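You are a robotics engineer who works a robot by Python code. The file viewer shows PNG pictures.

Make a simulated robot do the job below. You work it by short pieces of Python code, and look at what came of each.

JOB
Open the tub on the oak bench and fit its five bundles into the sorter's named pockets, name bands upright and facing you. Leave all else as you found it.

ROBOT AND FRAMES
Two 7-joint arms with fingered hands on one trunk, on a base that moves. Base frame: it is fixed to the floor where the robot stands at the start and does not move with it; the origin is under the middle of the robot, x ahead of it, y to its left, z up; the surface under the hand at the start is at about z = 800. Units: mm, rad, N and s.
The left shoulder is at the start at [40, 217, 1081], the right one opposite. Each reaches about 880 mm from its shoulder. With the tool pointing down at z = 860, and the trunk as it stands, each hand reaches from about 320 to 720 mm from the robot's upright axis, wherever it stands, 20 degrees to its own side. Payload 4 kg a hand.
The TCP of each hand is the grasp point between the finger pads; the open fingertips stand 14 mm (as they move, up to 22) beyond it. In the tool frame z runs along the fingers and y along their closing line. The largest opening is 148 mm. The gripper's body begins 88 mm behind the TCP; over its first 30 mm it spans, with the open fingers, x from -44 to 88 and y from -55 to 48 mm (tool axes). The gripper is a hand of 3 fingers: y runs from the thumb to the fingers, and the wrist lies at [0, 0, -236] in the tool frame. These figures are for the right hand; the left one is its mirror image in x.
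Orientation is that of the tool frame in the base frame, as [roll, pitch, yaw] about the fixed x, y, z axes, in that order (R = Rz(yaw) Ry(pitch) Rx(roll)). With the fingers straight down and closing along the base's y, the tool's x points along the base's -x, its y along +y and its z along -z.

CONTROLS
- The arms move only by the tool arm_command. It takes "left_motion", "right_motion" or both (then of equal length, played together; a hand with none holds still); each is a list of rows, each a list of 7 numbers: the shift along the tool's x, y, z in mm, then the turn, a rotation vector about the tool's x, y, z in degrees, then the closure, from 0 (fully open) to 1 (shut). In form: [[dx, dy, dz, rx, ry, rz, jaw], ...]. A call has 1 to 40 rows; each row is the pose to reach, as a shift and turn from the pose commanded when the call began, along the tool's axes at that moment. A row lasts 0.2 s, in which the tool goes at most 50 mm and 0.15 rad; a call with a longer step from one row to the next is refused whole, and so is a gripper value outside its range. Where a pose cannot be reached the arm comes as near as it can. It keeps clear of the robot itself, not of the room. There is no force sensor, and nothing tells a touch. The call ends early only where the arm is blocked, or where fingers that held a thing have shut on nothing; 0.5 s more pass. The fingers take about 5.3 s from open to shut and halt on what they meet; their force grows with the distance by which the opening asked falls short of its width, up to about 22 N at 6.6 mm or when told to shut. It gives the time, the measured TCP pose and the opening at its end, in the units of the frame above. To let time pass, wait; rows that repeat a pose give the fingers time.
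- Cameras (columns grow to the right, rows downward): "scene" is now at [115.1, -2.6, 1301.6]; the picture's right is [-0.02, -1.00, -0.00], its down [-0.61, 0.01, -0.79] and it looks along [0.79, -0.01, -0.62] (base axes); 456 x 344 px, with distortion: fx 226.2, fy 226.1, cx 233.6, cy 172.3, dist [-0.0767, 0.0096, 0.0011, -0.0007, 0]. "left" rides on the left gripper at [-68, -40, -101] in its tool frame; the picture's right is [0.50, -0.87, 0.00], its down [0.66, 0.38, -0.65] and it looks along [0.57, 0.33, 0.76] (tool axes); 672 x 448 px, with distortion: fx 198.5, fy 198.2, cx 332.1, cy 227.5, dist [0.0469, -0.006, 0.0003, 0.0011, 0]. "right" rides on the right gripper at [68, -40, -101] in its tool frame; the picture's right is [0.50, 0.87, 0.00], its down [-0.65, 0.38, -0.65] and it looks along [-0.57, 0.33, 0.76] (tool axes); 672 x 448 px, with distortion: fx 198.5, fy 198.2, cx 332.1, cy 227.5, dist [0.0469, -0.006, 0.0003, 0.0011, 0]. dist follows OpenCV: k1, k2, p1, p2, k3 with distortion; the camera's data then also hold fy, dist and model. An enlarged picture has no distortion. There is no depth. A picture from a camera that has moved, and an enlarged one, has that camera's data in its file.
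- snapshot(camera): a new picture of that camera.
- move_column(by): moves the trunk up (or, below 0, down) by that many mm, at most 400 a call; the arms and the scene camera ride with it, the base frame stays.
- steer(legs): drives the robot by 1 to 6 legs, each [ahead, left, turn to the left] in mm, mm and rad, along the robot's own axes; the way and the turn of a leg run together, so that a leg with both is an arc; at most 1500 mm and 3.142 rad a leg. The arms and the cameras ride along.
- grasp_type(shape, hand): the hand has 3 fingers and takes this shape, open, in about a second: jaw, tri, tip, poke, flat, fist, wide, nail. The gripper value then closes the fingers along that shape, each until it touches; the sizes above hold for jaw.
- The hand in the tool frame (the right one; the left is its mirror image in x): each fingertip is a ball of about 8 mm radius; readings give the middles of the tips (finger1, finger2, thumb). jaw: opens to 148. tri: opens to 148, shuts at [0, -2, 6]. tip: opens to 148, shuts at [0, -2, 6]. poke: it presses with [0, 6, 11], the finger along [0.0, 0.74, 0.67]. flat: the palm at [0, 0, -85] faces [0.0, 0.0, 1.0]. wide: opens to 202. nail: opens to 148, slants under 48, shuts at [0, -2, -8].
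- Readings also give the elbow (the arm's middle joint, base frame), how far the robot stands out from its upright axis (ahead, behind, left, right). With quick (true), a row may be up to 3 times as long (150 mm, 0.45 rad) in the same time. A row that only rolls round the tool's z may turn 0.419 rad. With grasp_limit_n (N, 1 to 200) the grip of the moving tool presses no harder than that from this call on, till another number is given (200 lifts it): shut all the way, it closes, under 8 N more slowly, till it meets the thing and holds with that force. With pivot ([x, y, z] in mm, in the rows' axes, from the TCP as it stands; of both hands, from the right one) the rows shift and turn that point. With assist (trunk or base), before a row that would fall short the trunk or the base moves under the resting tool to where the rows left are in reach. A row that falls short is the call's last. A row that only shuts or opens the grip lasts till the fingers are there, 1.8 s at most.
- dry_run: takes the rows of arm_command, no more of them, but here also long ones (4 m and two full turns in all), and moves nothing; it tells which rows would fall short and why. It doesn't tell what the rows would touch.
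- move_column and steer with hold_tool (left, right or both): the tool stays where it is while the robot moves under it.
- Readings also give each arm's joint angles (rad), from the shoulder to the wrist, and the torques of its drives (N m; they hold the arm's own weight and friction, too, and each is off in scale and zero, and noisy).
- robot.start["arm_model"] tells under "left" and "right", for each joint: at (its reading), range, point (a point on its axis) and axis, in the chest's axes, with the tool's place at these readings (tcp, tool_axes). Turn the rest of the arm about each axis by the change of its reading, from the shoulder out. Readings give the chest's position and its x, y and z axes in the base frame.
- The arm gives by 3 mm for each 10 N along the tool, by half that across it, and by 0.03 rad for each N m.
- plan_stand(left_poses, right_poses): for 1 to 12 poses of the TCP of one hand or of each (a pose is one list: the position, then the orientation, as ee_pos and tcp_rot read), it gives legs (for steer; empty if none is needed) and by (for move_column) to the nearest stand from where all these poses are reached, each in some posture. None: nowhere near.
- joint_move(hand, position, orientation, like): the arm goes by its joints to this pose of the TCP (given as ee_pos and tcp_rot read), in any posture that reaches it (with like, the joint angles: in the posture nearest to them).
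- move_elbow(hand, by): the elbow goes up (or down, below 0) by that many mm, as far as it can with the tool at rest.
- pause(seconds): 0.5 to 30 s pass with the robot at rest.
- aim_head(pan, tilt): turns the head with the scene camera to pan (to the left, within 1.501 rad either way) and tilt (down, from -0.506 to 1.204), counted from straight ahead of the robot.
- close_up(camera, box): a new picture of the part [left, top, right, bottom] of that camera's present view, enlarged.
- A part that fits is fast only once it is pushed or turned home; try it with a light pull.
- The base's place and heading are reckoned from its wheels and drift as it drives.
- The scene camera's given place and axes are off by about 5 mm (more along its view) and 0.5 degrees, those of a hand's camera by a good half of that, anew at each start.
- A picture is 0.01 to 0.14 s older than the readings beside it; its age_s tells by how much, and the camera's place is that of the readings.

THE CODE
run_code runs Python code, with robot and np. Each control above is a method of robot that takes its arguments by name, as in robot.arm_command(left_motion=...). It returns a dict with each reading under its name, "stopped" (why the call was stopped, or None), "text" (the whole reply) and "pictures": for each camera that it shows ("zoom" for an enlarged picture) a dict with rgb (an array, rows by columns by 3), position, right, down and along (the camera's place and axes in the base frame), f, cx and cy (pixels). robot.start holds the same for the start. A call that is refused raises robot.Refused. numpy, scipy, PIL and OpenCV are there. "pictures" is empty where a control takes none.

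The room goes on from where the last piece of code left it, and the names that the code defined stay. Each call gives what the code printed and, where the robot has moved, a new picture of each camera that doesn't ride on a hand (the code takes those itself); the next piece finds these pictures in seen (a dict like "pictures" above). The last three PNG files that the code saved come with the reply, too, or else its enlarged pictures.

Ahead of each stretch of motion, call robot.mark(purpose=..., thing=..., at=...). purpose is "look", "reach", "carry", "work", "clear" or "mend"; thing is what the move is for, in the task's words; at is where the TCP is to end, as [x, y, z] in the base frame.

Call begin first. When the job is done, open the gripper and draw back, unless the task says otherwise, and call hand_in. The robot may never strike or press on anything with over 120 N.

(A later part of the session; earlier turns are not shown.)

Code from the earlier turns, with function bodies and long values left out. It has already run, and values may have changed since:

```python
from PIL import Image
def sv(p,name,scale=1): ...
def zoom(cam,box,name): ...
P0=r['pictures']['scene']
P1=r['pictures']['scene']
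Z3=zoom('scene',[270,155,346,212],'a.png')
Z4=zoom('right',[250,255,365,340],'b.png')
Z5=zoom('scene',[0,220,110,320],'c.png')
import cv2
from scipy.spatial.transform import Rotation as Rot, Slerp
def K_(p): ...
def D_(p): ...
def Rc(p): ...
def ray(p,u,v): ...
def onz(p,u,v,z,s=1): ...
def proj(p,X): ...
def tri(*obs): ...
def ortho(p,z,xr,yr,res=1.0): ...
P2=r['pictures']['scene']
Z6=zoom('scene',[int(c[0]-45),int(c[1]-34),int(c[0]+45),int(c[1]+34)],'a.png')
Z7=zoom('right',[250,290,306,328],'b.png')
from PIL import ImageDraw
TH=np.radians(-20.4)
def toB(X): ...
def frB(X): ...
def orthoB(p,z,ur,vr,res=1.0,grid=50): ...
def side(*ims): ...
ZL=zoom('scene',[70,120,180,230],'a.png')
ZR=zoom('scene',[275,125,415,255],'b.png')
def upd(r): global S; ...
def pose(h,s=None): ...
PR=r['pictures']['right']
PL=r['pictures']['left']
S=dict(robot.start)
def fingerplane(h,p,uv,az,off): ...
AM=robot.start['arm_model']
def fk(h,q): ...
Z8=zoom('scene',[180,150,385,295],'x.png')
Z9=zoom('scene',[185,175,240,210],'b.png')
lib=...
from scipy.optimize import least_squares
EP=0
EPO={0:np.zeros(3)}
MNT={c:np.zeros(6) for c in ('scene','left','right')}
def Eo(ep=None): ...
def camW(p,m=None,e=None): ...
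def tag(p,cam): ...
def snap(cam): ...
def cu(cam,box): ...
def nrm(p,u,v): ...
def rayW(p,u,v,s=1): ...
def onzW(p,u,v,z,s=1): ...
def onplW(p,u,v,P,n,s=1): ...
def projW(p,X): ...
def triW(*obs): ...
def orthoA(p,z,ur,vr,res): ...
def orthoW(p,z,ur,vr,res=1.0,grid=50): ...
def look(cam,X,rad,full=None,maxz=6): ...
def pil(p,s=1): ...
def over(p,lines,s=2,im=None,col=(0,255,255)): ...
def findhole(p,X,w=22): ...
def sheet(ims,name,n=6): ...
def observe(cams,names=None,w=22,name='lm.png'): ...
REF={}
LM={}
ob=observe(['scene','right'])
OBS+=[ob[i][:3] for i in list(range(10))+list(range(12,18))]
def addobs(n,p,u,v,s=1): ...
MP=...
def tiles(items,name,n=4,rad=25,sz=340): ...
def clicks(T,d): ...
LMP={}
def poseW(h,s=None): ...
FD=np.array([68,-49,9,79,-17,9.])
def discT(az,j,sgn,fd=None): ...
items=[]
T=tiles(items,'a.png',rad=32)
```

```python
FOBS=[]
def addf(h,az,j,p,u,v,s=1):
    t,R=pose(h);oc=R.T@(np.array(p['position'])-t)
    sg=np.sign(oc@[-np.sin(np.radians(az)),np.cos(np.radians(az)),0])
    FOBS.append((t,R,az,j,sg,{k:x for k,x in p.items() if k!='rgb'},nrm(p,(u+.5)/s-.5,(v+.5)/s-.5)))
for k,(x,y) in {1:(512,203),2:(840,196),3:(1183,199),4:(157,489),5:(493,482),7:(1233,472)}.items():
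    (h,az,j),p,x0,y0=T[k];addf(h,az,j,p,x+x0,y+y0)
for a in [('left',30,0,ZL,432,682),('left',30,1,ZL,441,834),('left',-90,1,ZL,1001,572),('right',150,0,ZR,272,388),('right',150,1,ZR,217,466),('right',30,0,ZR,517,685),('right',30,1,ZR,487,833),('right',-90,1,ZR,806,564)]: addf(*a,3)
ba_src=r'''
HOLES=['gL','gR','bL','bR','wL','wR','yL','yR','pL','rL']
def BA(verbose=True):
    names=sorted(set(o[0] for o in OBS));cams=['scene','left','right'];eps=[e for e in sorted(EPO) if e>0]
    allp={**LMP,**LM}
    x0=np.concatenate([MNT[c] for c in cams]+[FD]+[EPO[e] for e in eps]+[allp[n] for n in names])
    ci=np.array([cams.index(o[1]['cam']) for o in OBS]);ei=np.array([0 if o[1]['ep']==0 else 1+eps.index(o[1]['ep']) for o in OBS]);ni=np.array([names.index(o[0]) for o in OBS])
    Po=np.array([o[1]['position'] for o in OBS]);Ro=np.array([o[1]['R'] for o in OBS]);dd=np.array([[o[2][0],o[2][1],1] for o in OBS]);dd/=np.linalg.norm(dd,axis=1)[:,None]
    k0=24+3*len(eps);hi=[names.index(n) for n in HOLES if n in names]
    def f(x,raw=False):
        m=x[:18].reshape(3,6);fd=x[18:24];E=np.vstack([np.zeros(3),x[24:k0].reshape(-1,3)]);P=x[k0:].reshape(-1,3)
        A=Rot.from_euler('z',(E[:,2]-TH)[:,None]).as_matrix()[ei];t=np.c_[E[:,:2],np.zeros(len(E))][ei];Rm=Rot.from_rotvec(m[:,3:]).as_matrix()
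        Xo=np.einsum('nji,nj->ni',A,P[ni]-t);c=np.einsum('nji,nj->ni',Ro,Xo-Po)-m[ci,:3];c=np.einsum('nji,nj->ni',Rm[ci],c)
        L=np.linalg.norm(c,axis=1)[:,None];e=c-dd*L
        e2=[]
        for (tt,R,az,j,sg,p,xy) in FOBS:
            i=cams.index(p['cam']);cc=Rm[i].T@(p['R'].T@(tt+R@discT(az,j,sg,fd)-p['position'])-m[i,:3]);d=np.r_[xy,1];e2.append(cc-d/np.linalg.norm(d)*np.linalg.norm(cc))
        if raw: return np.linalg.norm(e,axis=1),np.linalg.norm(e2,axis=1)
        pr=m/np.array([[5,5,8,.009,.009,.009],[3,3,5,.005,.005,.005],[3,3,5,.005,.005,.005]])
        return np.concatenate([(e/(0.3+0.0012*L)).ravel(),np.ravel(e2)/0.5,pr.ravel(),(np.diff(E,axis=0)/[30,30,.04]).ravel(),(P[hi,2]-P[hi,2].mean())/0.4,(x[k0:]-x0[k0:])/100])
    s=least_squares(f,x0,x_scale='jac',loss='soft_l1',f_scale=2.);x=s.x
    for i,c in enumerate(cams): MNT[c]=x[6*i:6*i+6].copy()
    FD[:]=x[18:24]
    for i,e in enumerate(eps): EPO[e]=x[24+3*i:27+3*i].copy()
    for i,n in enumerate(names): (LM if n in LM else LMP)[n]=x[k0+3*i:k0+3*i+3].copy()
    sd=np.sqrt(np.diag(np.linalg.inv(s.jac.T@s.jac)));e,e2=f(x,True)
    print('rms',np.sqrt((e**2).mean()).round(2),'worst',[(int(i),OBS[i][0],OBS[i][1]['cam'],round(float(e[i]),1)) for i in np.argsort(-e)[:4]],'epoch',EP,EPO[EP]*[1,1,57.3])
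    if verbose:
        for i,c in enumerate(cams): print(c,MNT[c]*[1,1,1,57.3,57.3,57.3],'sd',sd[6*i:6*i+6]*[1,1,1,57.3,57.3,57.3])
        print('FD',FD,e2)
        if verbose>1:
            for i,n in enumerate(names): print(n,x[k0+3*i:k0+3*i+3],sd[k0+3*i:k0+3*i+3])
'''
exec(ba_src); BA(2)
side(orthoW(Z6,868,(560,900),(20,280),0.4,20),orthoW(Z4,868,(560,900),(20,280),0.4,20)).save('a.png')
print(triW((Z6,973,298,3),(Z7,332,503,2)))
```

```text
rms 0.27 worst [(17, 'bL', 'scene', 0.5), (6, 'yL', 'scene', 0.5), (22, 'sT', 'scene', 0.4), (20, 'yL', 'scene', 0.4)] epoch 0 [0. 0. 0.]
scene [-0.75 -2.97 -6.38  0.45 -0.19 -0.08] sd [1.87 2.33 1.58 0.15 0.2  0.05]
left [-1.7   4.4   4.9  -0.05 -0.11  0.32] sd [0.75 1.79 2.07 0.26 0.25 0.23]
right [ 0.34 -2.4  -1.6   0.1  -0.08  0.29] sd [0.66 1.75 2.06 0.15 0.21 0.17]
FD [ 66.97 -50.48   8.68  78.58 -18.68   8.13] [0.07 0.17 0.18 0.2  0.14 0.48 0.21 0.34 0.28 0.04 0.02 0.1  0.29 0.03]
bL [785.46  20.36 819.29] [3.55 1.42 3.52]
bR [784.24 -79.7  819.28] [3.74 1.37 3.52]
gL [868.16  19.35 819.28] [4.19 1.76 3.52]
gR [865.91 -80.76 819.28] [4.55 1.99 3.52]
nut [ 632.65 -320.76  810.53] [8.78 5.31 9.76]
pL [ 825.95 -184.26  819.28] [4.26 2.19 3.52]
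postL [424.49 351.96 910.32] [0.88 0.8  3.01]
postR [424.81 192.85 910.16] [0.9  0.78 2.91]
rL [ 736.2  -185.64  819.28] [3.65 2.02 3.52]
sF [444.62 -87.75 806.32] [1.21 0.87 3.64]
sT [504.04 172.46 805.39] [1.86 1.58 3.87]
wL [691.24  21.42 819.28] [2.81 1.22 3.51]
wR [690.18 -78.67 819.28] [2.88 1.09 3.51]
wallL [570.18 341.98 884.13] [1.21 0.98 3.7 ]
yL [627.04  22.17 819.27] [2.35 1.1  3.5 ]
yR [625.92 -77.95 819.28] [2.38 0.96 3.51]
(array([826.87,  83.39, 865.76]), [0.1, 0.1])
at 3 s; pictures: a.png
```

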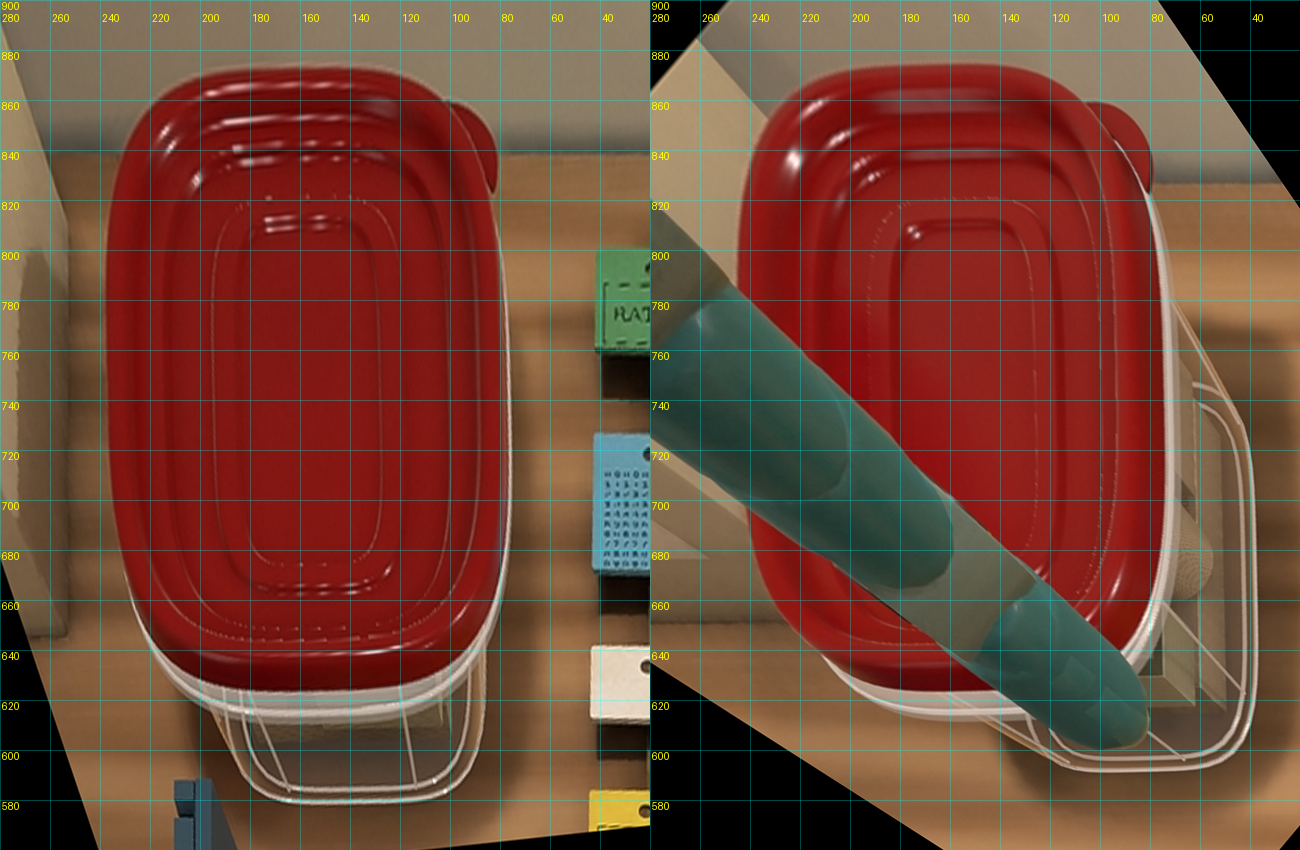

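```python
def sup(c,a,b,n,z,yaw=0,N=120):
    t=np.linspace(0,2*np.pi,N+1);r=(np.abs(np.cos(t)/a)**n+np.abs(np.sin(t)/b)**n)**(-1/n)
    return np.c_[c[0]+r*np.cos(t+yaw),c[1]+r*np.sin(t+yaw),np.full(N+1,z)]
cur={'lid':[(Z9,x,y,3) for x,y in [(58,290),(100,390),(160,440),(300,474),(500,492),(800,503),(950,485),(1060,443),(1130,392),(1200,280),(1250,130)]]+[(Z4,x,y,2) for x,y in [(810,330),(700,338),(560,388),(400,468),(260,551),(207,600),(1040,368),(1120,420),(1165,485)]],
 'rim':[(Z9,x,y,3) for x,y in [(54,300),(100,415),(170,478),(320,520),(550,540),(800,549),(950,525),(1060,477),(1130,415),(1230,240),(1275,30)]]+[(Z4,x,y,2) for x,y in [(810,317),(700,327),(560,378),(400,459),(260,543),(1120,400),(1170,455),(1183,510)]],
 'bot':[(Z9,x,y,3) for x,y in [(255,650),(300,703),(385,733),(600,753),(820,764),(930,750),(1020,700),(1085,615)]]+[(Z4,x,y,2) for x,y in [(345,385),(400,338),(550,251),(700,174),(800,145),(880,166),(980,226),(1060,285)]],
 'bot2':[(Z9,x,y,3) for x,y in [(303,590),(335,665),(400,703),(600,722),(820,732),(900,722),(980,680),(1030,600)]]+[(Z4,x,y,2) for x,y in [(367,410),(400,362),(550,272),(700,193),(800,162),(880,180),(980,243),(1035,300)]]}
def fres(x):
    c=x[:2];yaw=x[2];out=[]
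    for k,nm in enumerate(cur):
        a,b,n,z=x[3+4*k:7+4*k]
        for p,u,v,s in cur[nm]:
            d=onzW(p,u,v,z,s)[:2]-c;t=np.arctan2(d[1],d[0])-yaw
            out.append(np.hypot(*d)-(np.abs(np.cos(t)/a)**n+np.abs(np.sin(t)/b)**n)**(-1/n))
    return out
s=least_squares(fres,[746,158,0,121,79,4,867,121,79,4,860,103,58,4,803,98,53,4,802]);TUB=s.x;print(TUB[:2],np.degrees(TUB[2]),TUB[3:].reshape(4,4),np.std(s.fun))
L=[sup(TUB[:2],*TUB[3+4*k:7+4*k],TUB[2]) for k in range(4)]
over(Z6,L,3).save('a.png');over(Z4,L,2).save('b.png')
print('tab',[onzW(Z7,x,y,865.8,2) for x,y in [(332,503),(260,527),(205,597),(240,660),(312,692)]])
print('back edge',onzW(Z6,1200,280,800,3),onzW(Z4,100,555,800,2),'box',onzW(Z6,78,697,800,3),onzW(Z6,284,280,800,3))
print('rib',triW((Z9,831,735,3),(Z4,711,184,2)),onzW(Z9,831,505,840,3),onzW(Z4,693,328,840,2))
print('theater wall',onzW(Z9,147,661,884,3))
```

```text
[745.44 157.03] 1.047141135029346 [[123.28  81.4    2.95 864.74]
 [126.43  81.02   2.98 862.12]
 [ 98.16  60.71   4.37 803.78]
 [ 90.22  52.44   4.56 801.25]] 1.674570988790703
tab [array([826.59,  83.27, 865.8 ]), array([836.71,  81.59, 865.8 ]), array([854.15,  87.48, 865.8 ]), array([863.33,  99.06, 865.8 ]), array([863.52, 109.04, 865.8 ])]
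back edge [949.42  29.54 800.  ] [948.85 118.54 800.  ] box [729.   289.26 800.  ] [921.33 289.75 800.  ]
rib (array([721.37, 140.62, 753.82]), [9.9, 9.9]) [657.9 126.7 840. ] [690.18 104.34 840.  ]
theater wall [571.57 189.25 884.  ]
at 3 s; pictures: a.png, b.png
```

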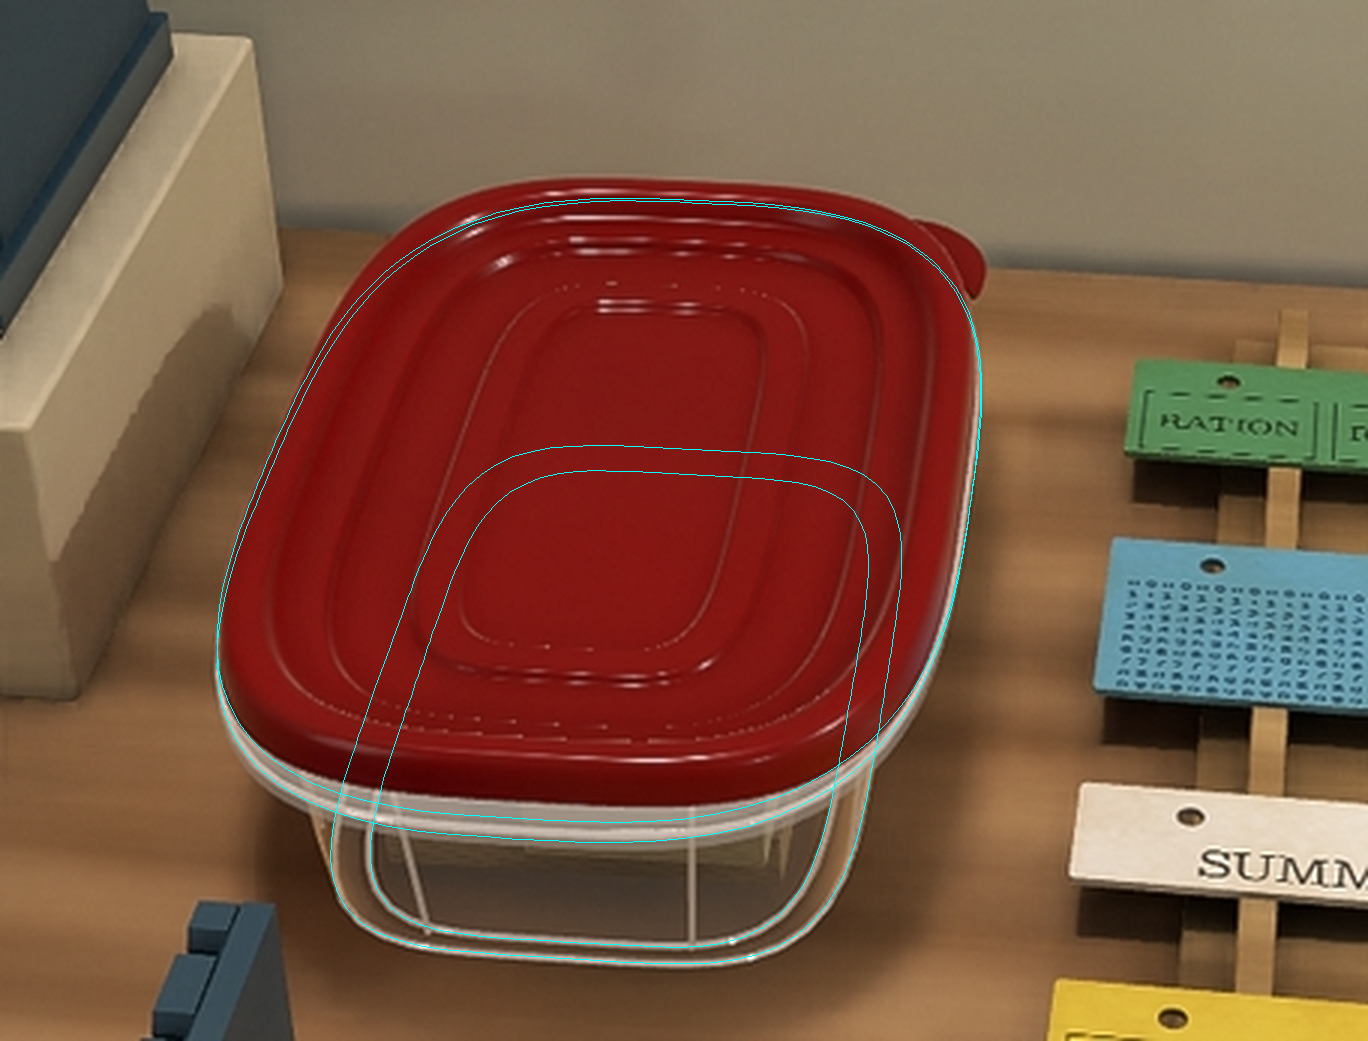

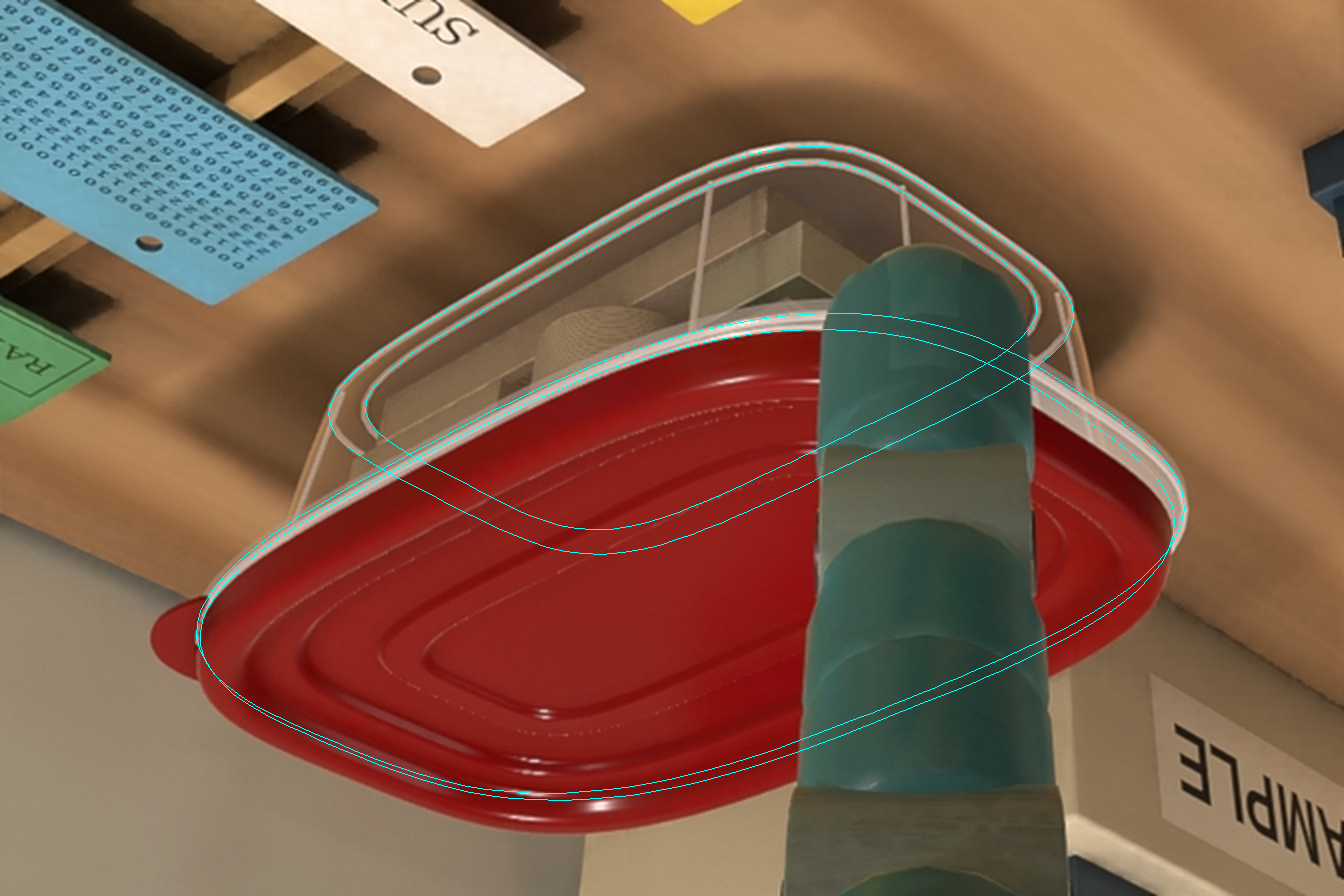

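```python
lib2=r'''
from scipy.optimize import minimize
FB=np.array([38.,-89.]);FL=np.array([48.2,33.8,24.9])
def fingerpts(r,z):
    def pts(x):
        a=np.array([x[0],x[0]-x[1],x[0]-1.72*x[1]]);return FB+np.vstack([[0,0],np.cumsum(np.c_[np.sin(a),np.cos(a)]*FL[:,None],0)])
    s=least_squares(lambda x:pts(x)[3]-[r,z],[0.5,0.5],bounds=([-2,0],[2,2.2]));return pts(s.x)
def handsph(h,r,z=6.,tips=None):
    out=[];lab=[]
    for k,az in enumerate(np.radians([30,150,-90] if h=='right' else [150,30,-90])):
        rr,zz=(np.hypot(*tips[k][:2]),tips[k][2]) if tips is not None else ((r[k] if np.ndim(r) else r),z)
        P=fingerpts(rr,zz);e=np.array([np.cos(az),np.sin(az)])
        for i,(n,rad) in enumerate(((7,9.5),(6,8.8),(6,8))):
            for t in np.arange(n+(i==2))/n:
                q=P[i]*(1-t)+P[i+1]*t;out.append([*(e*q[0]),q[1],rad]);lab.append('f%d%d'%(k,i))
        for zz,rr,rad in((-101,36,14),(-112,27,18)): out.append([*(e*rr),zz,rad]);lab.append('body')
        out.append([*(-e*20),-100,15]);lab.append('body');out.append([*(e*18),-100,15]);lab.append('body')
    out.append([0,0,-100,15]);lab.append('body')
    for zz,rad in((-122,36),(-140,34),(-160,34),(-180,37),(-205,46),(-236,54)): out.append([0,0,zz,rad]);lab.append('wrist')
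    sx=1 if h=='right' else -1
    out+=[[sx*74,-43,-109,17],[sx*50,-29,-112,9]];lab+=['cam','cam']
    return np.array(out),np.array(lab)
def sdbox(P,lo,hi):
    lo=np.array(lo,float);hi=np.array(hi,float);q=np.abs(P-(lo+hi)/2)-(hi-lo)/2
    return np.linalg.norm(np.maximum(q,0),axis=1)+np.minimum(q.max(1),0)
def sdsup(P,c,a,b,n,yaw=0):
    d=(P[:,:2]-c)@Rot.from_euler('z',yaw).as_matrix()[:2,:2];x=np.abs(d[:,0])+1e-6;y=np.abs(d[:,1])+1e-6
    g=((x/a)**n+(y/b)**n)**(1/n);gr=np.hypot((x/a/g)**(n-1)/a,(y/b/g)**(n-1)/b);return (g-1)/gr
def extr(d,z,z0,z1):
    w=np.maximum(z0-z,z-z1);return np.hypot(np.maximum(d,0),np.maximum(w,0))+np.minimum(np.maximum(d,w),0)
TC=np.array([745.4,157.]);TY=0.015
def wall2d(P):
    k=np.clip((P[:,2]-803)/57,0,1.2);return sdsup(P,TC,98.5+11*k,61+11*k,4.2,TY)
ENV={'table':lambda P:sdbox(P,[372,-1000,760],[950,940,800]),'wall':lambda P:965-P[:,0],
 'theater':lambda P:np.minimum(np.minimum(sdbox(P,[430,187,800],[572,203,885]),sdbox(P,[430,340,800],[572,356,885])),np.minimum(sdbox(P,[415,183,800],[435,203,912]),sdbox(P,[415,342,800],[435,362,912]))),
 'box':lambda P:np.minimum(sdbox(P,[728,288,800],[925,500,872]),sdbox(P,[740,303,860],[910,485,1005])),
 'rack':lambda P:sdbox(P,[440,410,800],[640,600,925]),'strips':lambda P:sdbox(P,[578,-315,800],[910,47,821]),
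 'frame':lambda P:sdbox(P,[400,-285,800],[495,-98,845]),'easel':lambda P:sdbox(P,[615,-830,800],[820,-440,1090]),
 'tubwall':lambda P:extr(wall2d(P),P[:,2],800,865),'flange':lambda P:extr(sdsup(P,TC,126.5,81,3.1,TY),P[:,2],857,864),
 'lid':lambda P:extr(sdsup(P,TC,119,79.5,3.5,TY),P[:,2],864,875)}
def clear(H,t,R,env=None,skip=()):
    sp,lab=H;P=sp[:,:3]@R.T+t;o={}
    for n,f in (env or ENV).items():
        if n in skip: continue
        d=f(P)-sp[:,3];i=d.argmin();o[n]=(round(float(d[i]),1),str(lab[i]))
    return o
def toolR(az,el,roll=0):
    # tool z points to azimuth az (from +u to +v), el below the horizontal; roll 0: thumb on top (or far side)
    R0=np.array([[0,0,1],[-1,0,0],[0,-1,0.]])
    return Rot.from_euler('ZY',[az,el],degrees=True).as_matrix()@R0@Rot.from_euler('z',roll,degrees=True).as_matrix()
def chestW(s=None):
    s=s or S;A,b=Eo();U,_,Vt=np.linalg.svd(np.array(s['chest axes']).T);return A@np.array(s['chest position'])+b,A@U@Vt
def standC(u,v,hd,z=1081): 
    R=Rot.from_euler('z',hd,degrees=True).as_matrix();return np.array([u,v,z])+R@[6.7,-2.7,0],R
def ik(h,t,R,q0,C=None,it=60):
    c,A=C or chestW();tt=A.T@(t-c);RR=A.T@R;q=np.array(q0,float);lim=np.array(AM[h]['range'])
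    for i in range(it):
        p,Q,pts,ax=fk(h,q);e=np.r_[tt-p,200*Rot.from_matrix(RR@Q.T).as_rotvec()]
        if np.linalg.norm(e)<.3: break
        J=np.r_[np.cross(ax,p-pts).T,200*ax.T]
        w=np.clip(np.minimum(q-lim[:,0],lim[:,1]-q)/.3,.02,1);dq=(w[:,None]*J.T)@np.linalg.solve((J*w)@J.T+100*np.eye(6),e)
        q=np.clip(q+dq*min(1,.25/np.abs(dq).max()),lim[:,0]+.01,lim[:,1]-.01)
    return q,float(np.linalg.norm(e))
def armsph(h,q,C=None):
    c,A=C or chestW();_,_,p,_=fk(h,q);p=p@A.T+c
    return np.array([[*(p[3]*(1-t)+p[5]*t),45] for t in np.linspace(0,1,8)]+[[*(p[1]*(1-t)+p[3]*t),55] for t in np.linspace(.3,1,7)]),np.array(['fore']*8+['upper']*7)
def spline(W,step=40,rstep=.12,blend=35,ease=True):
    # W: list of (t,R,jaw[,speed factor of the stretch to it]); corners are rounded
    pts=[];
    for a,b in zip(W[:-1],W[1:]):
        rv=Rot.from_matrix(a[1].T@b[1]).as_rotvec();L=max(np.linalg.norm(b[0]-a[0]),np.linalg.norm(rv)*step/rstep,abs(b[2]-a[2])*27*step,1e-3);n=max(2,int(L))
        for s in np.arange(n)/n: pts.append((a[0]+(b[0]-a[0])*s,Rot.from_matrix(a[1]@Rot.from_rotvec(rv*s).as_matrix()).as_quat(),a[2]+(b[2]-a[2])*s,L/n/(b[3] if len(b)>3 else 1)))
    pts.append((W[-1][0],Rot.from_matrix(W[-1][1]).as_quat(),W[-1][2],pts[-1][3]))
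    X=np.array([np.r_[p[0],p[1],p[2]] for p in pts]);dt=np.array([p[3] for p in pts])
    for i in range(1,len(X)):
        if X[i,3:7]@X[i-1,3:7]<0: X[i,3:7]*=-1
    k=int(min(blend,len(X)-1))
    if k>0 and len(W)>2:
        Xp=np.vstack([2*X[0]-X[k:0:-1],X,2*X[-1]-X[-2:-k-2:-1]]);w=np.hanning(2*k+3)[1:-1];w/=w.sum()
        X=np.stack([np.convolve(Xp[:,j],w,'valid') for j in range(8)],1);dt=np.convolve(np.pad(dt,k,'edge'),w,'valid')
    T=np.r_[0,np.cumsum(dt[:-1])];n=max(1,int(np.ceil(T[-1]/step+(0.9 if ease else 0))))
    v=np.ones(n)
    if ease and n>2: v[0]=.6;v[-1]=.5
    ts=np.cumsum(v)/v.sum()*T[-1];Y=np.stack([np.interp(ts,T,X[:,j]) for j in range(8)],1)
    return [(y[:3],Rot.from_quat(y[3:7]).as_matrix(),float(np.clip(y[7],0,1))) for y in Y]
def stretch(p0,path,n):
    P=[p0]+path;s=np.linspace(0,len(path),n+1)[1:];sl=Slerp(np.arange(len(P)),Rot.from_matrix([p[1] for p in P]))(s).as_matrix()
    X=np.array([np.r_[p[0],p[2]] for p in P]);Y=np.stack([np.interp(s,np.arange(len(P)),X[:,j]) for j in range(4)],1)
    return [(y[:3],R,float(y[3])) for y,R in zip(Y,sl)]
JAW={'left':0.,'right':0.}
def here(h): return (*poseW(h),JAW[h])
def rows(h,path):
    t0,R0=poseW(h)
    return [[*map(float,R0.T@(t-t0)),*map(float,np.degrees(Rot.from_matrix(R0.T@R).as_rotvec())),j] for t,R,j in path]
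def sim(h,path,H=None,q=None,C=None,skip=(),show=True,thr=25):
    q=np.array(S[h+'_joint angles'] if q is None else q);worst={};em=0;lim=np.array(AM[h]['range']);mm=9;Q=[q]
    for i,(t,R,j) in enumerate(path):
        q,e=ik(h,t,R,q,C);em=max(em,e);Q.append(q)
        cs=[clear(armsph(h,q,C),np.zeros(3),np.eye(3),skip=skip)]+([clear(H(j) if callable(H) else H,t,R,skip=skip)] if H is not None else [])
        for c in cs:
            for n,(d,l) in c.items():
                if d<thr and (n not in worst or d<worst[n][0]): worst[n]=(d,l,i)
    Q=np.array(Q);mg=np.minimum(Q-lim[:,0],lim[:,1]-Q).min(0)
    if show: print(h,len(path),'rows; err %.1f'%em,'q',q,'margin',mg,'maxdq %.2f'%np.abs(np.diff(Q,axis=0)).max(),worst)
    return q
def both(L=None,R=None):
    if L and R and len(L)!=len(R):
        n=max(len(L),len(R));L=stretch(here('left'),L,n);R=stretch(here('right'),R,n)
    return {h:p for h,p in (('left',L),('right',R)) if p}
def dry(L=None,R=None):
    r=robot.dry_run(**{h+'_motion':rows(h,p[::-1][::int(np.ceil(len(p)/40))][::-1]) for h,p in both(L,R).items()});print('dry:',r['text']);return r
def state(hs=('left','right')):
    for h in hs:
        t,R=poseW(h);print(h,'W',t,'z',R[:,2],'gap',S[h+'_finger_gap'],S[h+'_fingertips'],'q',S[h+'_joint angles'],'tau',S[h+'_joint torques'])
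def go(L=None,R=None,**kw):
    P=both(L,R);n=len(next(iter(P.values())));m=int(np.ceil(n/np.ceil(n/40)))
    for i in range(0,n,m):
        r=upd(robot.arm_command(**{h+'_motion':rows(h,p[i:i+m]) for h,p in P.items()},**kw))
        for h,p in P.items(): JAW[h]=p[i:i+m][-1][2]
        if r['stopped']: print('STOPPED',r['stopped']);break
    for h,p in P.items():
        t,R_=poseW(h);print(h,'miss',t-p[-1][0],np.degrees(Rot.from_matrix(R_@p[-1][1].T).as_rotvec()))
    state(P.keys());return r
def mark(purpose,thing,X):
    A,b=Eo();robot.mark(purpose=purpose,thing=thing,at=[float(round(x,1)) for x in A.T@(np.array(X,float)-b)])
def baseW():
    x,y,a=S['robot x, y, heading'];A,b=Eo();return (A@[x,y,0]+b)[:2],a-TH+EPO[EP][2]
def tipsW(h):
    t,R=poseW(h);return np.array(S[h+'_fingertips'])@R.T+t
'''
exec(lib2)
for r_,z_ in [(82,6),(50,6),(30,6),(8,6),(110,-12),(102,-12),(84,-12)]:
    P=fingerpts(r_,z_);d=P[3]-P[2];print(r_,z_,P[1:3].ravel(),np.degrees(np.arctan2(*d)).round())
for z_ in (6,-12):
  H=handsph('left',83,z_)
  for az in (0,10,20):
    for el in (10,20,30):
        R=toolR(az,el);best=None
        for u in range(720,640,-2):
            m=np.array([u,156,814.]);t=m-R@[0,41.5,z_];c=clear(H,t,R)
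            if min(c['flange'][0],c['lid'][0])>2: break
        print(z_,az,el,u,{k:v for k,v in c.items() if v[0]<15})
```

```text
82 6 [ 66.85 -50.39  78.48 -18.65] 8.0
50 6 [ 65.01 -49.08  62.81 -15.35] -31.0
30 6 [ 56.5  -44.49  47.21 -12.  ] -44.0
8 6 [ 41.5  -40.93  26.55 -10.61] -48.0
110 -12 [ 76.41 -59.88  97.78 -33.69] 29.0
102 -12 [ 80.02 -65.38  97.59 -36.51] 10.0
84 -12 [ 81.44 -68.12  91.32 -35.8 ] -17.0
6 0 10 696 {'table': (6.0, 'f02'), 'theater': (-20.8, 'wrist'), 'tubwall': (-2.5, 'f01'), 'flange': (2.6, 'f00'), 'lid': (11.6, 'f00')}
6 0 20 678 {'table': (6.0, 'f02'), 'theater': (-9.1, 'body'), 'tubwall': (2.7, 'f02'), 'flange': (2.2, 'f00'), 'lid': (10.3, 'f00')}
6 0 30 666 {'table': (6.0, 'f02'), 'theater': (-2.5, 'body'), 'tubwall': (5.7, 'f02'), 'flange': (2.1, 'f00'), 'lid': (9.1, 'f00')}
6 10 10 694 {'table': (6.0, 'f02'), 'theater': (10.5, 'body'), 'tubwall': (-2.2, 'f01'), 'flange': (2.9, 'f10'), 'lid': (11.2, 'f10')}
6 10 20 674 {'table': (6.0, 'f02'), 'theater': (3.3, 'body'), 'tubwall': (1.4, 'f12'), 'flange': (3.1, 'f10'), 'lid': (10.3, 'f10')}
6 10 30 660 {'table': (6.0, 'f02'), 'theater': (0.9, 'body'), 'tubwall': (3.4, 'f12'), 'flange': (3.4, 'f10'), 'lid': (9.7, 'f10')}
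6 20 10 694 {'table': (6.0, 'f02'), 'tubwall': (-2.9, 'f12'), 'flange': (2.7, 'f10'), 'lid': (8.0, 'body')}
6 20 20 670 {'table': (6.0, 'f02'), 'theater': (14.0, 'f00'), 'tubwall': (-2.4, 'f12'), 'flange': (3.2, 'f10'), 'lid': (9.5, 'f10')}
6 20 30 654 {'table': (6.0, 'f02'), 'theater': (5.3, 'f00'), 'tubwall': (-0.8, 'f12'), 'flange': (3.3, 'f10'), 'lid': (8.9, 'f10')}
-12 0 10 682 {'table': (6.0, 'f02'), 'theater': (-21.8, 'wrist'), 'tubwall': (2.5, 'f02'), 'flange': (2.5, 'body'), 'lid': (7.6, 'body')}
-12 0 20 672 {'table': (6.0, 'f02'), 'theater': (-2.7, 'wrist'), 'tubwall': (4.3, 'f02'), 'flange': (3.6, 'f00'), 'lid': (9.3, 'body')}
-12 0 30 664 {'table': (6.0, 'f02'), 'theater': (3.1, 'body'), 'tubwall': (6.3, 'f02'), 'flange': (3.6, 'f00'), 'lid': (9.2, 'f00')}
-12 10 10 680 {'table': (6.0, 'f02'), 'theater': (8.9, 'body'), 'tubwall': (0.9, 'f12'), 'flange': (2.8, 'body'), 'lid': (6.9, 'body')}
-12 10 20 670 {'table': (6.0, 'f02'), 'theater': (7.1, 'body'), 'tubwall': (1.8, 'f12'), 'flange': (2.4, 'f10'), 'lid': (8.9, 'f10')}
-12 10 30 660 {'table': (6.0, 'f02'), 'theater': (6.3, 'body'), 'tubwall': (3.4, 'f12'), 'flange': (3.7, 'f10'), 'lid': (8.7, 'f10')}
-12 20 10 676 {'table': (6.0, 'f02'), 'theater': (12.2, 'cam'), 'tubwall': (-2.7, 'f12'), 'flange': (3.5, 'body'), 'lid': (6.7, 'body')}
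-12 20 20 666 {'table': (6.0, 'f02'), 'theater': (11.3, 'f00'), 'tubwall': (-2.2, 'f12'), 'flange': (2.2, 'f10'), 'lid': (7.7, 'f10')}
-12 20 30 656 {'table': (6.0, 'f02'), 'theater': (6.0, 'f00'), 'tubwall': (-1.1, 'f12'), 'flange': (2.6, 'f10'), 'lid': (6.6, 'f10')}
at 3 s; pictures: none, as the robot has not moved
```

```python
for uv in [(55,572),(600,770),(1360,990)]: print(onzW(P0,*uv,800,3))
print(onzW(Z3,908,362,800,2),onzW(Z3,545,690,800,2), onzW(PL,700,379,800,2),onzW(PR,760,268,800,2))
print(baseW())
def drive(u,v,hd=None,**kw):
    global EP
    p,a=baseW();da=0 if hd is None else np.radians(hd)-a
    d=Rot.from_euler('z',-(a+da/2)).as_matrix()[:2,:2]@(np.array([u,v])-p)
    if abs(da)>1e-3: d=d*(da/2)/np.sin(da/2)
    r=upd(robot.steer(legs=[[float(d[0]),float(d[1]),float(da)]],**kw))
    EPO[EP+1]=EPO[EP].copy();EP+=1
    p,a=baseW();print('stopped',r['stopped'],'base',p,np.degrees(a),'t',r['time_s']);return r
mark('reach','tub lid tab',poseW('right')[0]+[107,59,0])
r=drive(102,60)
print(r['text'])
ob=observe(['scene','right','left'],w=15)
```

```text
[372.93 951.1  800.  ]
[374.49 224.23 800.  ]
[ 381.29 -341.08  800.  ]
[  378.86 -1004.84   800.  ] [ 369.41 -721.78  800.  ] [370.36 295.74 800.  ] [384.34 -69.74 800.  ]
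(array([-2.28,  0.97]), np.float64(0.3570471674068432))
stopped None base [109.47  55.65] 20.285408440973836 t 5.4
time_s: 5.4
left_ee_pos: [660.9, 141.8, 990.4]
left_tcp_rot: [3.14, -0.002, 3.141]
left_finger_gap: 148.2
left_shape: jaw
left_fingertips: [[-70.9, 41.3, 6.6], [71.1, 41.5, 6.1], [-0.5, -81.4, 7.1]]
left_joint angles: [1.944, 0.426, -1.717, 1.429, -1.901, 1.997, -1.243]
left_joint torques: [19.02, -1.17, 7.26, -1.44, -0.1, 0.0, -0.04]
left_elbow: [478.7, 355.5, 1205.1]
right_ee_pos: [484.9, -246.4, 1011.0]
right_tcp_rot: [3.14, -0.003, 3.14]
right_finger_gap: 147.7
right_shape: jaw
right_fingertips: [[71.1, 40.5, 6.2], [-71.2, 40.5, 5.5], [0.2, -82.5, 6.3]]
right_joint angles: [1.784, 0.967, -1.215, 2.152, -2.149, 2.506, 1.864]
right_joint torques: [13.85, -1.67, 4.98, -2.7, -0.1, 0.14, -0.02]
right_elbow: [380.6, -484.4, 1137.6]
trunk travel left (down, up): [-250.0, 255.0]
robot x, y, heading: [122.0, 14.0, -0.002]
stands out: [638.0, 276.0, 412.0, 573.0]
chest position: [122.2, 16.7, 1080.0]
chest axes: [[1.0, -0.0013, -0.004], [0.0013, 1.0, 0.0008], [0.004, -0.0009, 1.0]]
head pan, tilt: [-0.251, 0.62]
at 5 s; pictures: scene, lm.png
```

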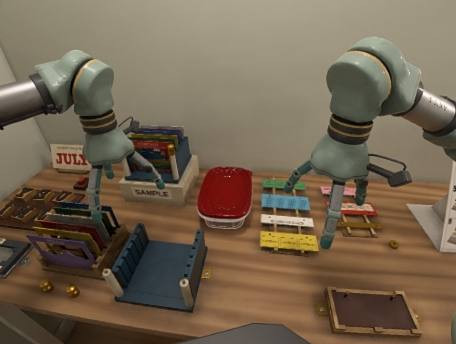

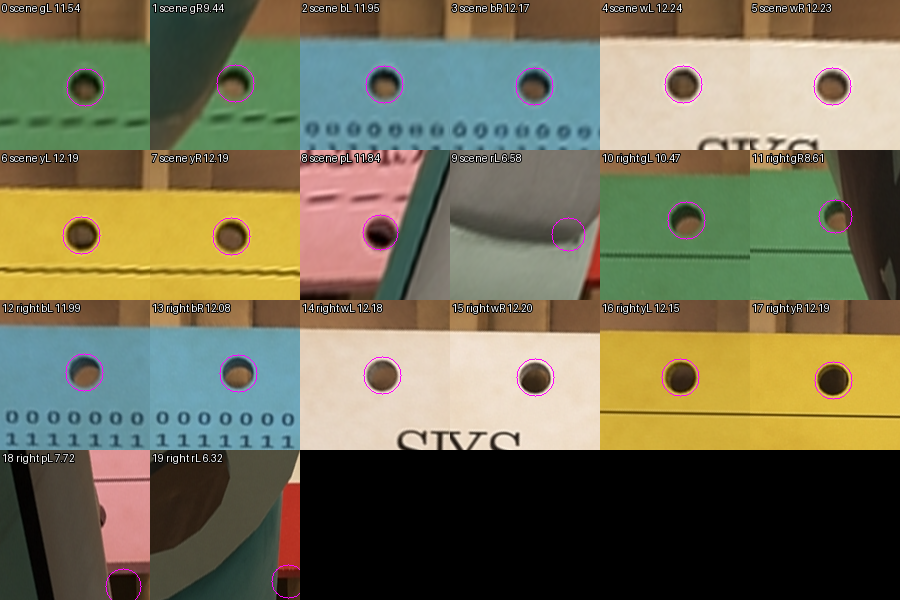

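```python
OBS+=[ob[i][:3] for i in list(range(9))+[10]+list(range(12,18))]
BA(1)
T=tiles([('scene',n,LMP[n]) for n in MP]+[('right',n,LMP[n]) for n in ['sT','sF','nut','postR']]+[('left',n,LMP[n]) for n in ['postR','postL','wallL','sT','sF']],'a.png')
A1=look('right',[745,157,850],140);pil(A1,2).save('b.png')
A2=snap('left');pil(A2,2).save('c.png')
```

```text
rms 0.39 worst [(34, 'gL', 'scene', 0.9), (20, 'yL', 'scene', 0.7), (40, 'yL', 'scene', 0.6), (45, 'bR', 'right', 0.6)] epoch 1 [ 0.84 -1.01  0.22]
scene [-0.76 -2.92 -6.72  0.5  -0.19 -0.1 ] sd [1.77 2.31 1.57 0.14 0.19 0.05]
left [-1.71  4.66  4.6  -0.05 -0.1   0.32] sd [0.75 1.78 2.06 0.26 0.25 0.23]
right [ 0.35 -2.17 -1.83  0.13 -0.08  0.35] sd [0.64 1.74 2.05 0.14 0.2  0.16]
FD [ 66.99 -50.84   8.63  78.59 -19.08   8.13] [0.14 0.13 0.2  0.19 0.15 0.49 0.26 0.42 0.32 0.09 0.05 0.12 0.31 0.11]
at 5 s; pictures: a.png, b.png, c.png
```

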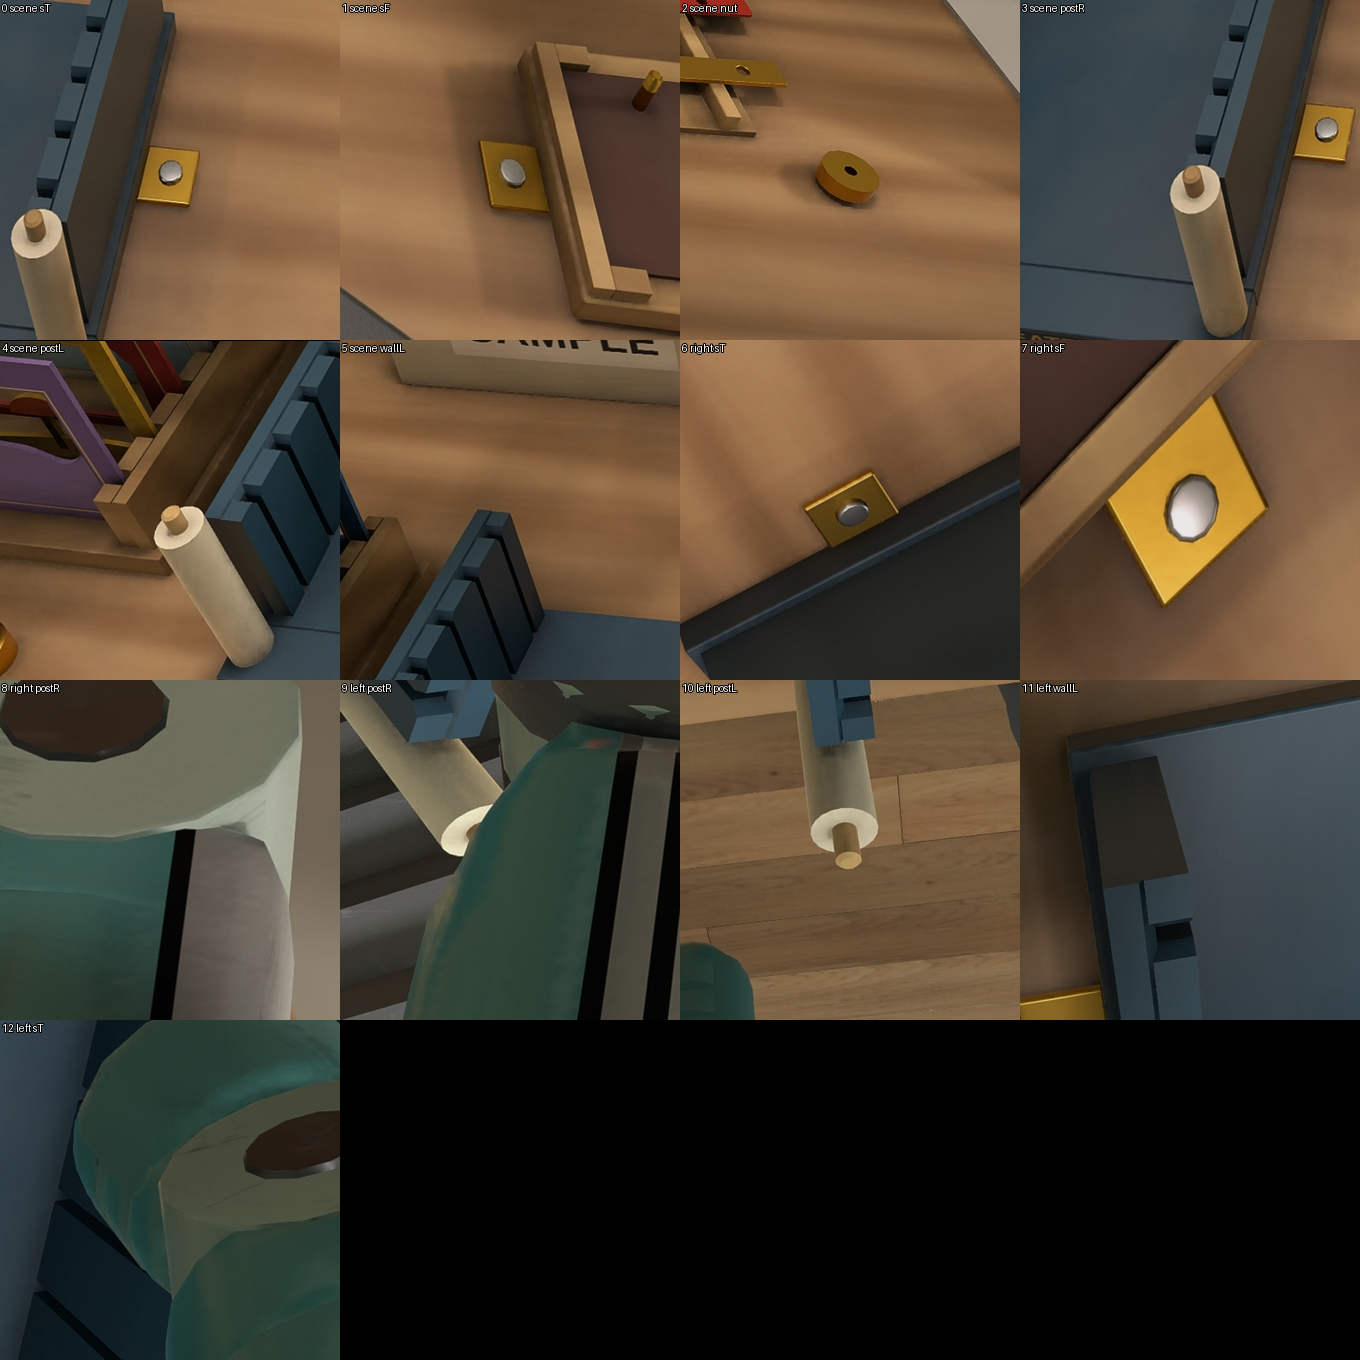

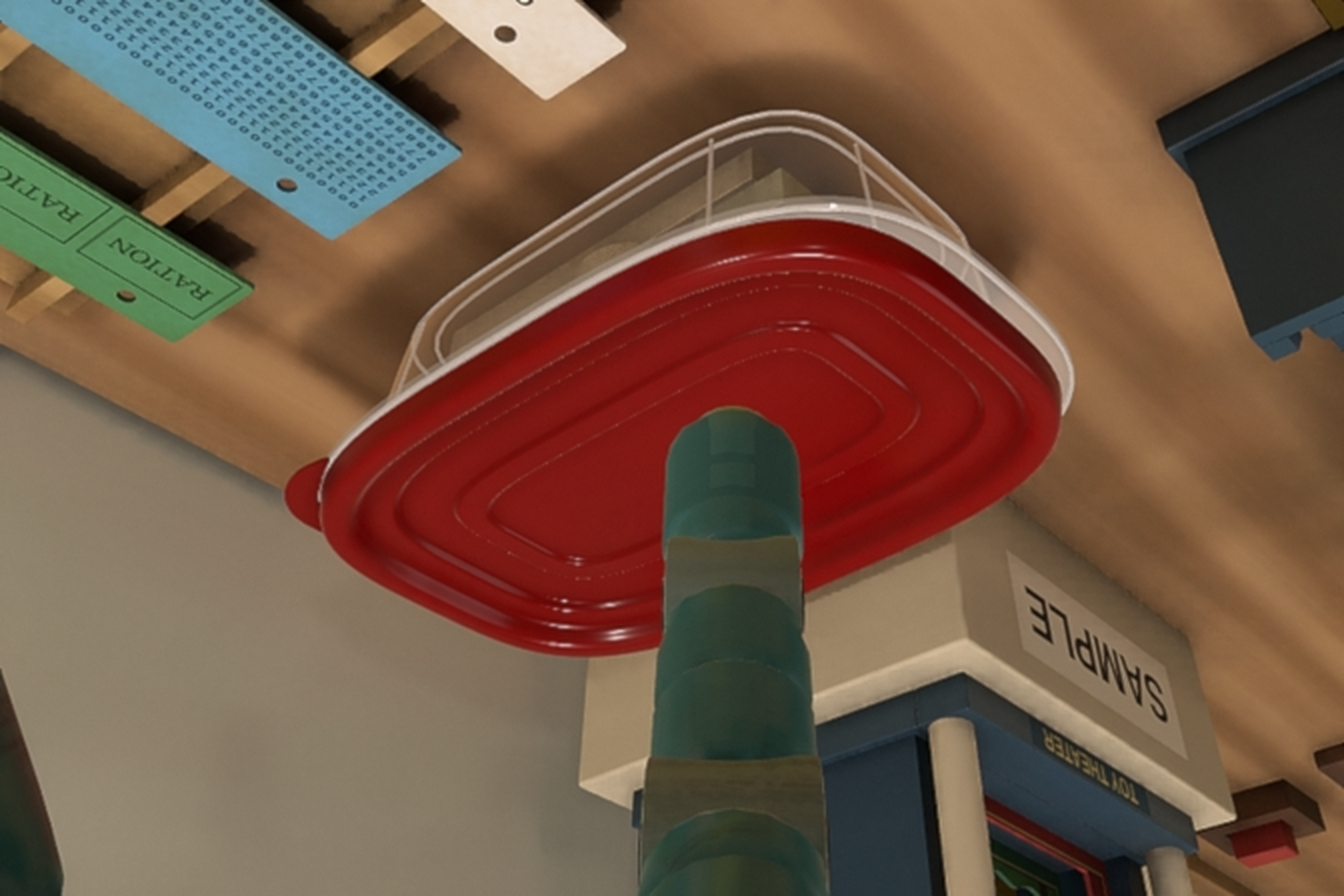

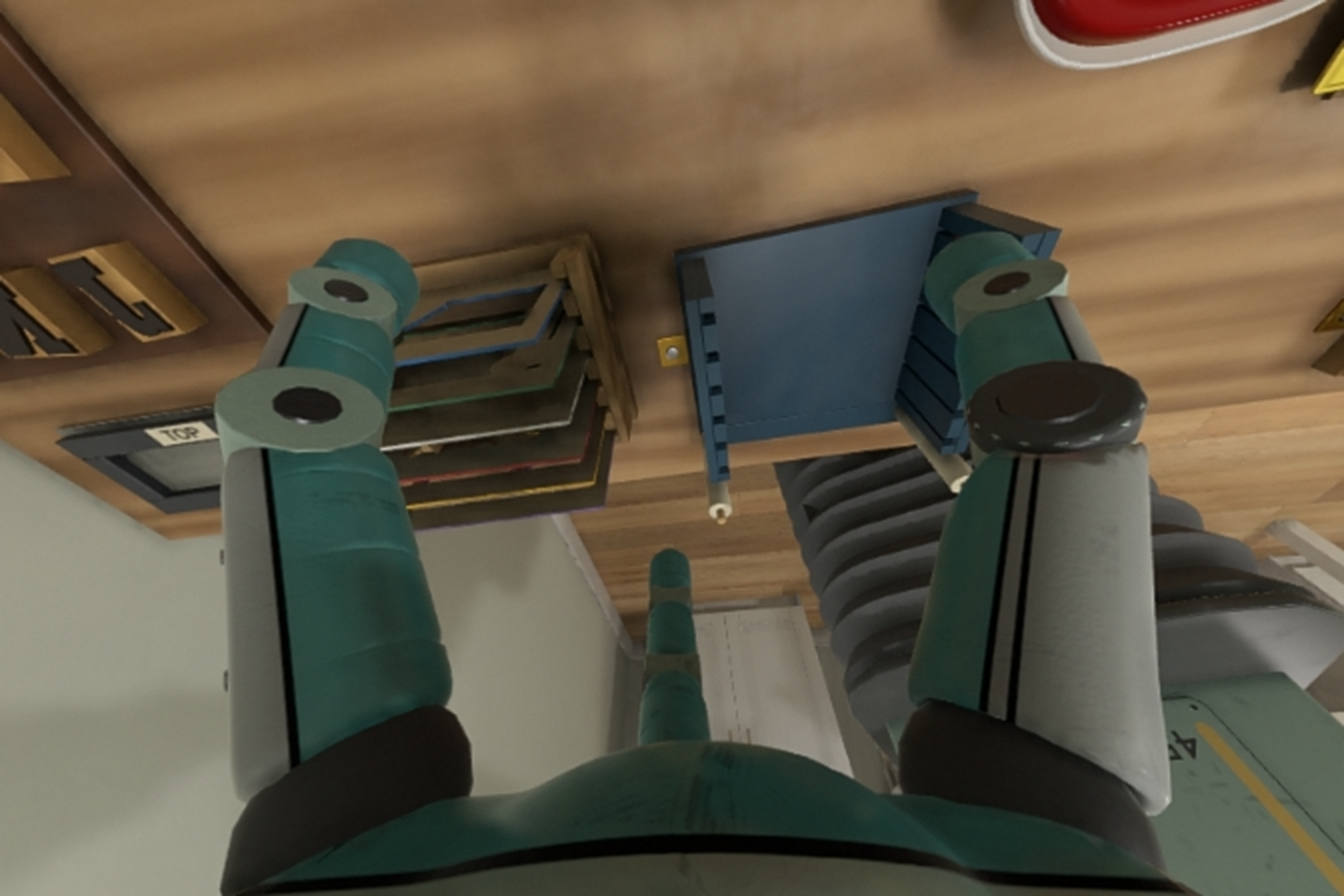

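```python
clicks(T,{0:(171,172),1:(513,172),2:(851,171),3:(1191.5,174),4:(171,515),5:(510,514),6:(852.5,514),7:(1192,510),10:(848.5,860),11:(1189,872)})
BA(1)
A3=look('right',[850,92,866],25);A4=look('scene',[850,92,866],25);A5=look('left',[625,170,864],40)
side(orthoW(A3,865.5,(800,890),(60,150),0.2,10),orthoW(A4,865.5,(800,890),(60,150),0.2,10),orthoW(A5,864,(590,680),(130,220),0.2,10)).save('a.png')
from functools import lru_cache
@lru_cache(None)
def Hc(h,r,z=6): return handsph(h,r,z)
def HJ(h): return lambda j:Hc(h,int(round(8+74*(1-j))))
Rt=toolR(68,22,180);rt=55;jt=1-(rt-8)/74
ball=np.array([852.5,89.5,853.]);nt=np.array([.58,-.81,0])
tpre=ball+nt*30-Rt@[0,-rt,6]
p=spline([here('right'),(tpre+[-10,-30,45],Rt,jt),(tpre,Rt,jt,.6)])
sim('right',p,HJ('right'),thr=40);dry(R=p)
print(clear(Hc('right',rt),ball-Rt@[0,-rt,6],Rt))
```

```text
rms 0.48 worst [(28, 'sT', 'right', 1.0), (56, 'sT', 'right', 1.0), (34, 'gL', 'scene', 0.9), (55, 'wallL', 'scene', 0.9)] epoch 1 [1.86 0.12 0.13]
scene [-0.68 -2.38 -6.8   0.58 -0.2  -0.08] sd [1.59 2.26 1.55 0.13 0.17 0.04]
left [-1.9   4.69  4.79  0.07  0.07  0.16] sd [0.72 1.77 2.05 0.23 0.23 0.21]
right [ 0.64 -2.14 -1.8   0.15 -0.23  0.3 ] sd [0.63 1.73 2.04 0.13 0.19 0.14]
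FD [ 66.95 -50.79   8.57  78.57 -19.1    8.14] [0.16 0.19 0.27 0.32 0.31 0.82 0.11 0.32 0.47 0.14 0.08 0.05 0.22 0.05]
right 15 rows; err 0.2 q [ 0.97  0.6  -0.47  1.1  -1.87  1.19  1.95] margin [1.18 1.   1.35 0.36 0.71 0.36 0.93] maxdq 0.12 {'wall': (29.3, 'f12', 14), 'lid': (29.8, 'f22', 14), 'strips': (22.0, 'f22', 14), 'tubwall': (34.2, 'f22', 14), 'flange': (26.8, 'f22', 14), 'frame': (38.8, 'upper', 14)}
dry: every row is in reach
right fingertips at the last pose, as now bent (base frame): [[807.0, -168.0, 944.0], [911.0, -264.0, 944.0], [828.0, -250.0, 830.0]]
{'table': (43.0, 'f22'), 'wall': (46.7, 'f12'), 'theater': (223.2, 'cam'), 'box': (154.5, 'f02'), 'rack': (319.8, 'f02'), 'strips': (26.4, 'f21'), 'frame': (264.5, 'wrist'), 'easel': (286.6, 'wrist'), 'tubwall': (7.6, 'f22'), 'flange': (-0.6, 'f22'), 'lid': (5.6, 'f22')}
at 5 s; pictures: scene, a.png
```

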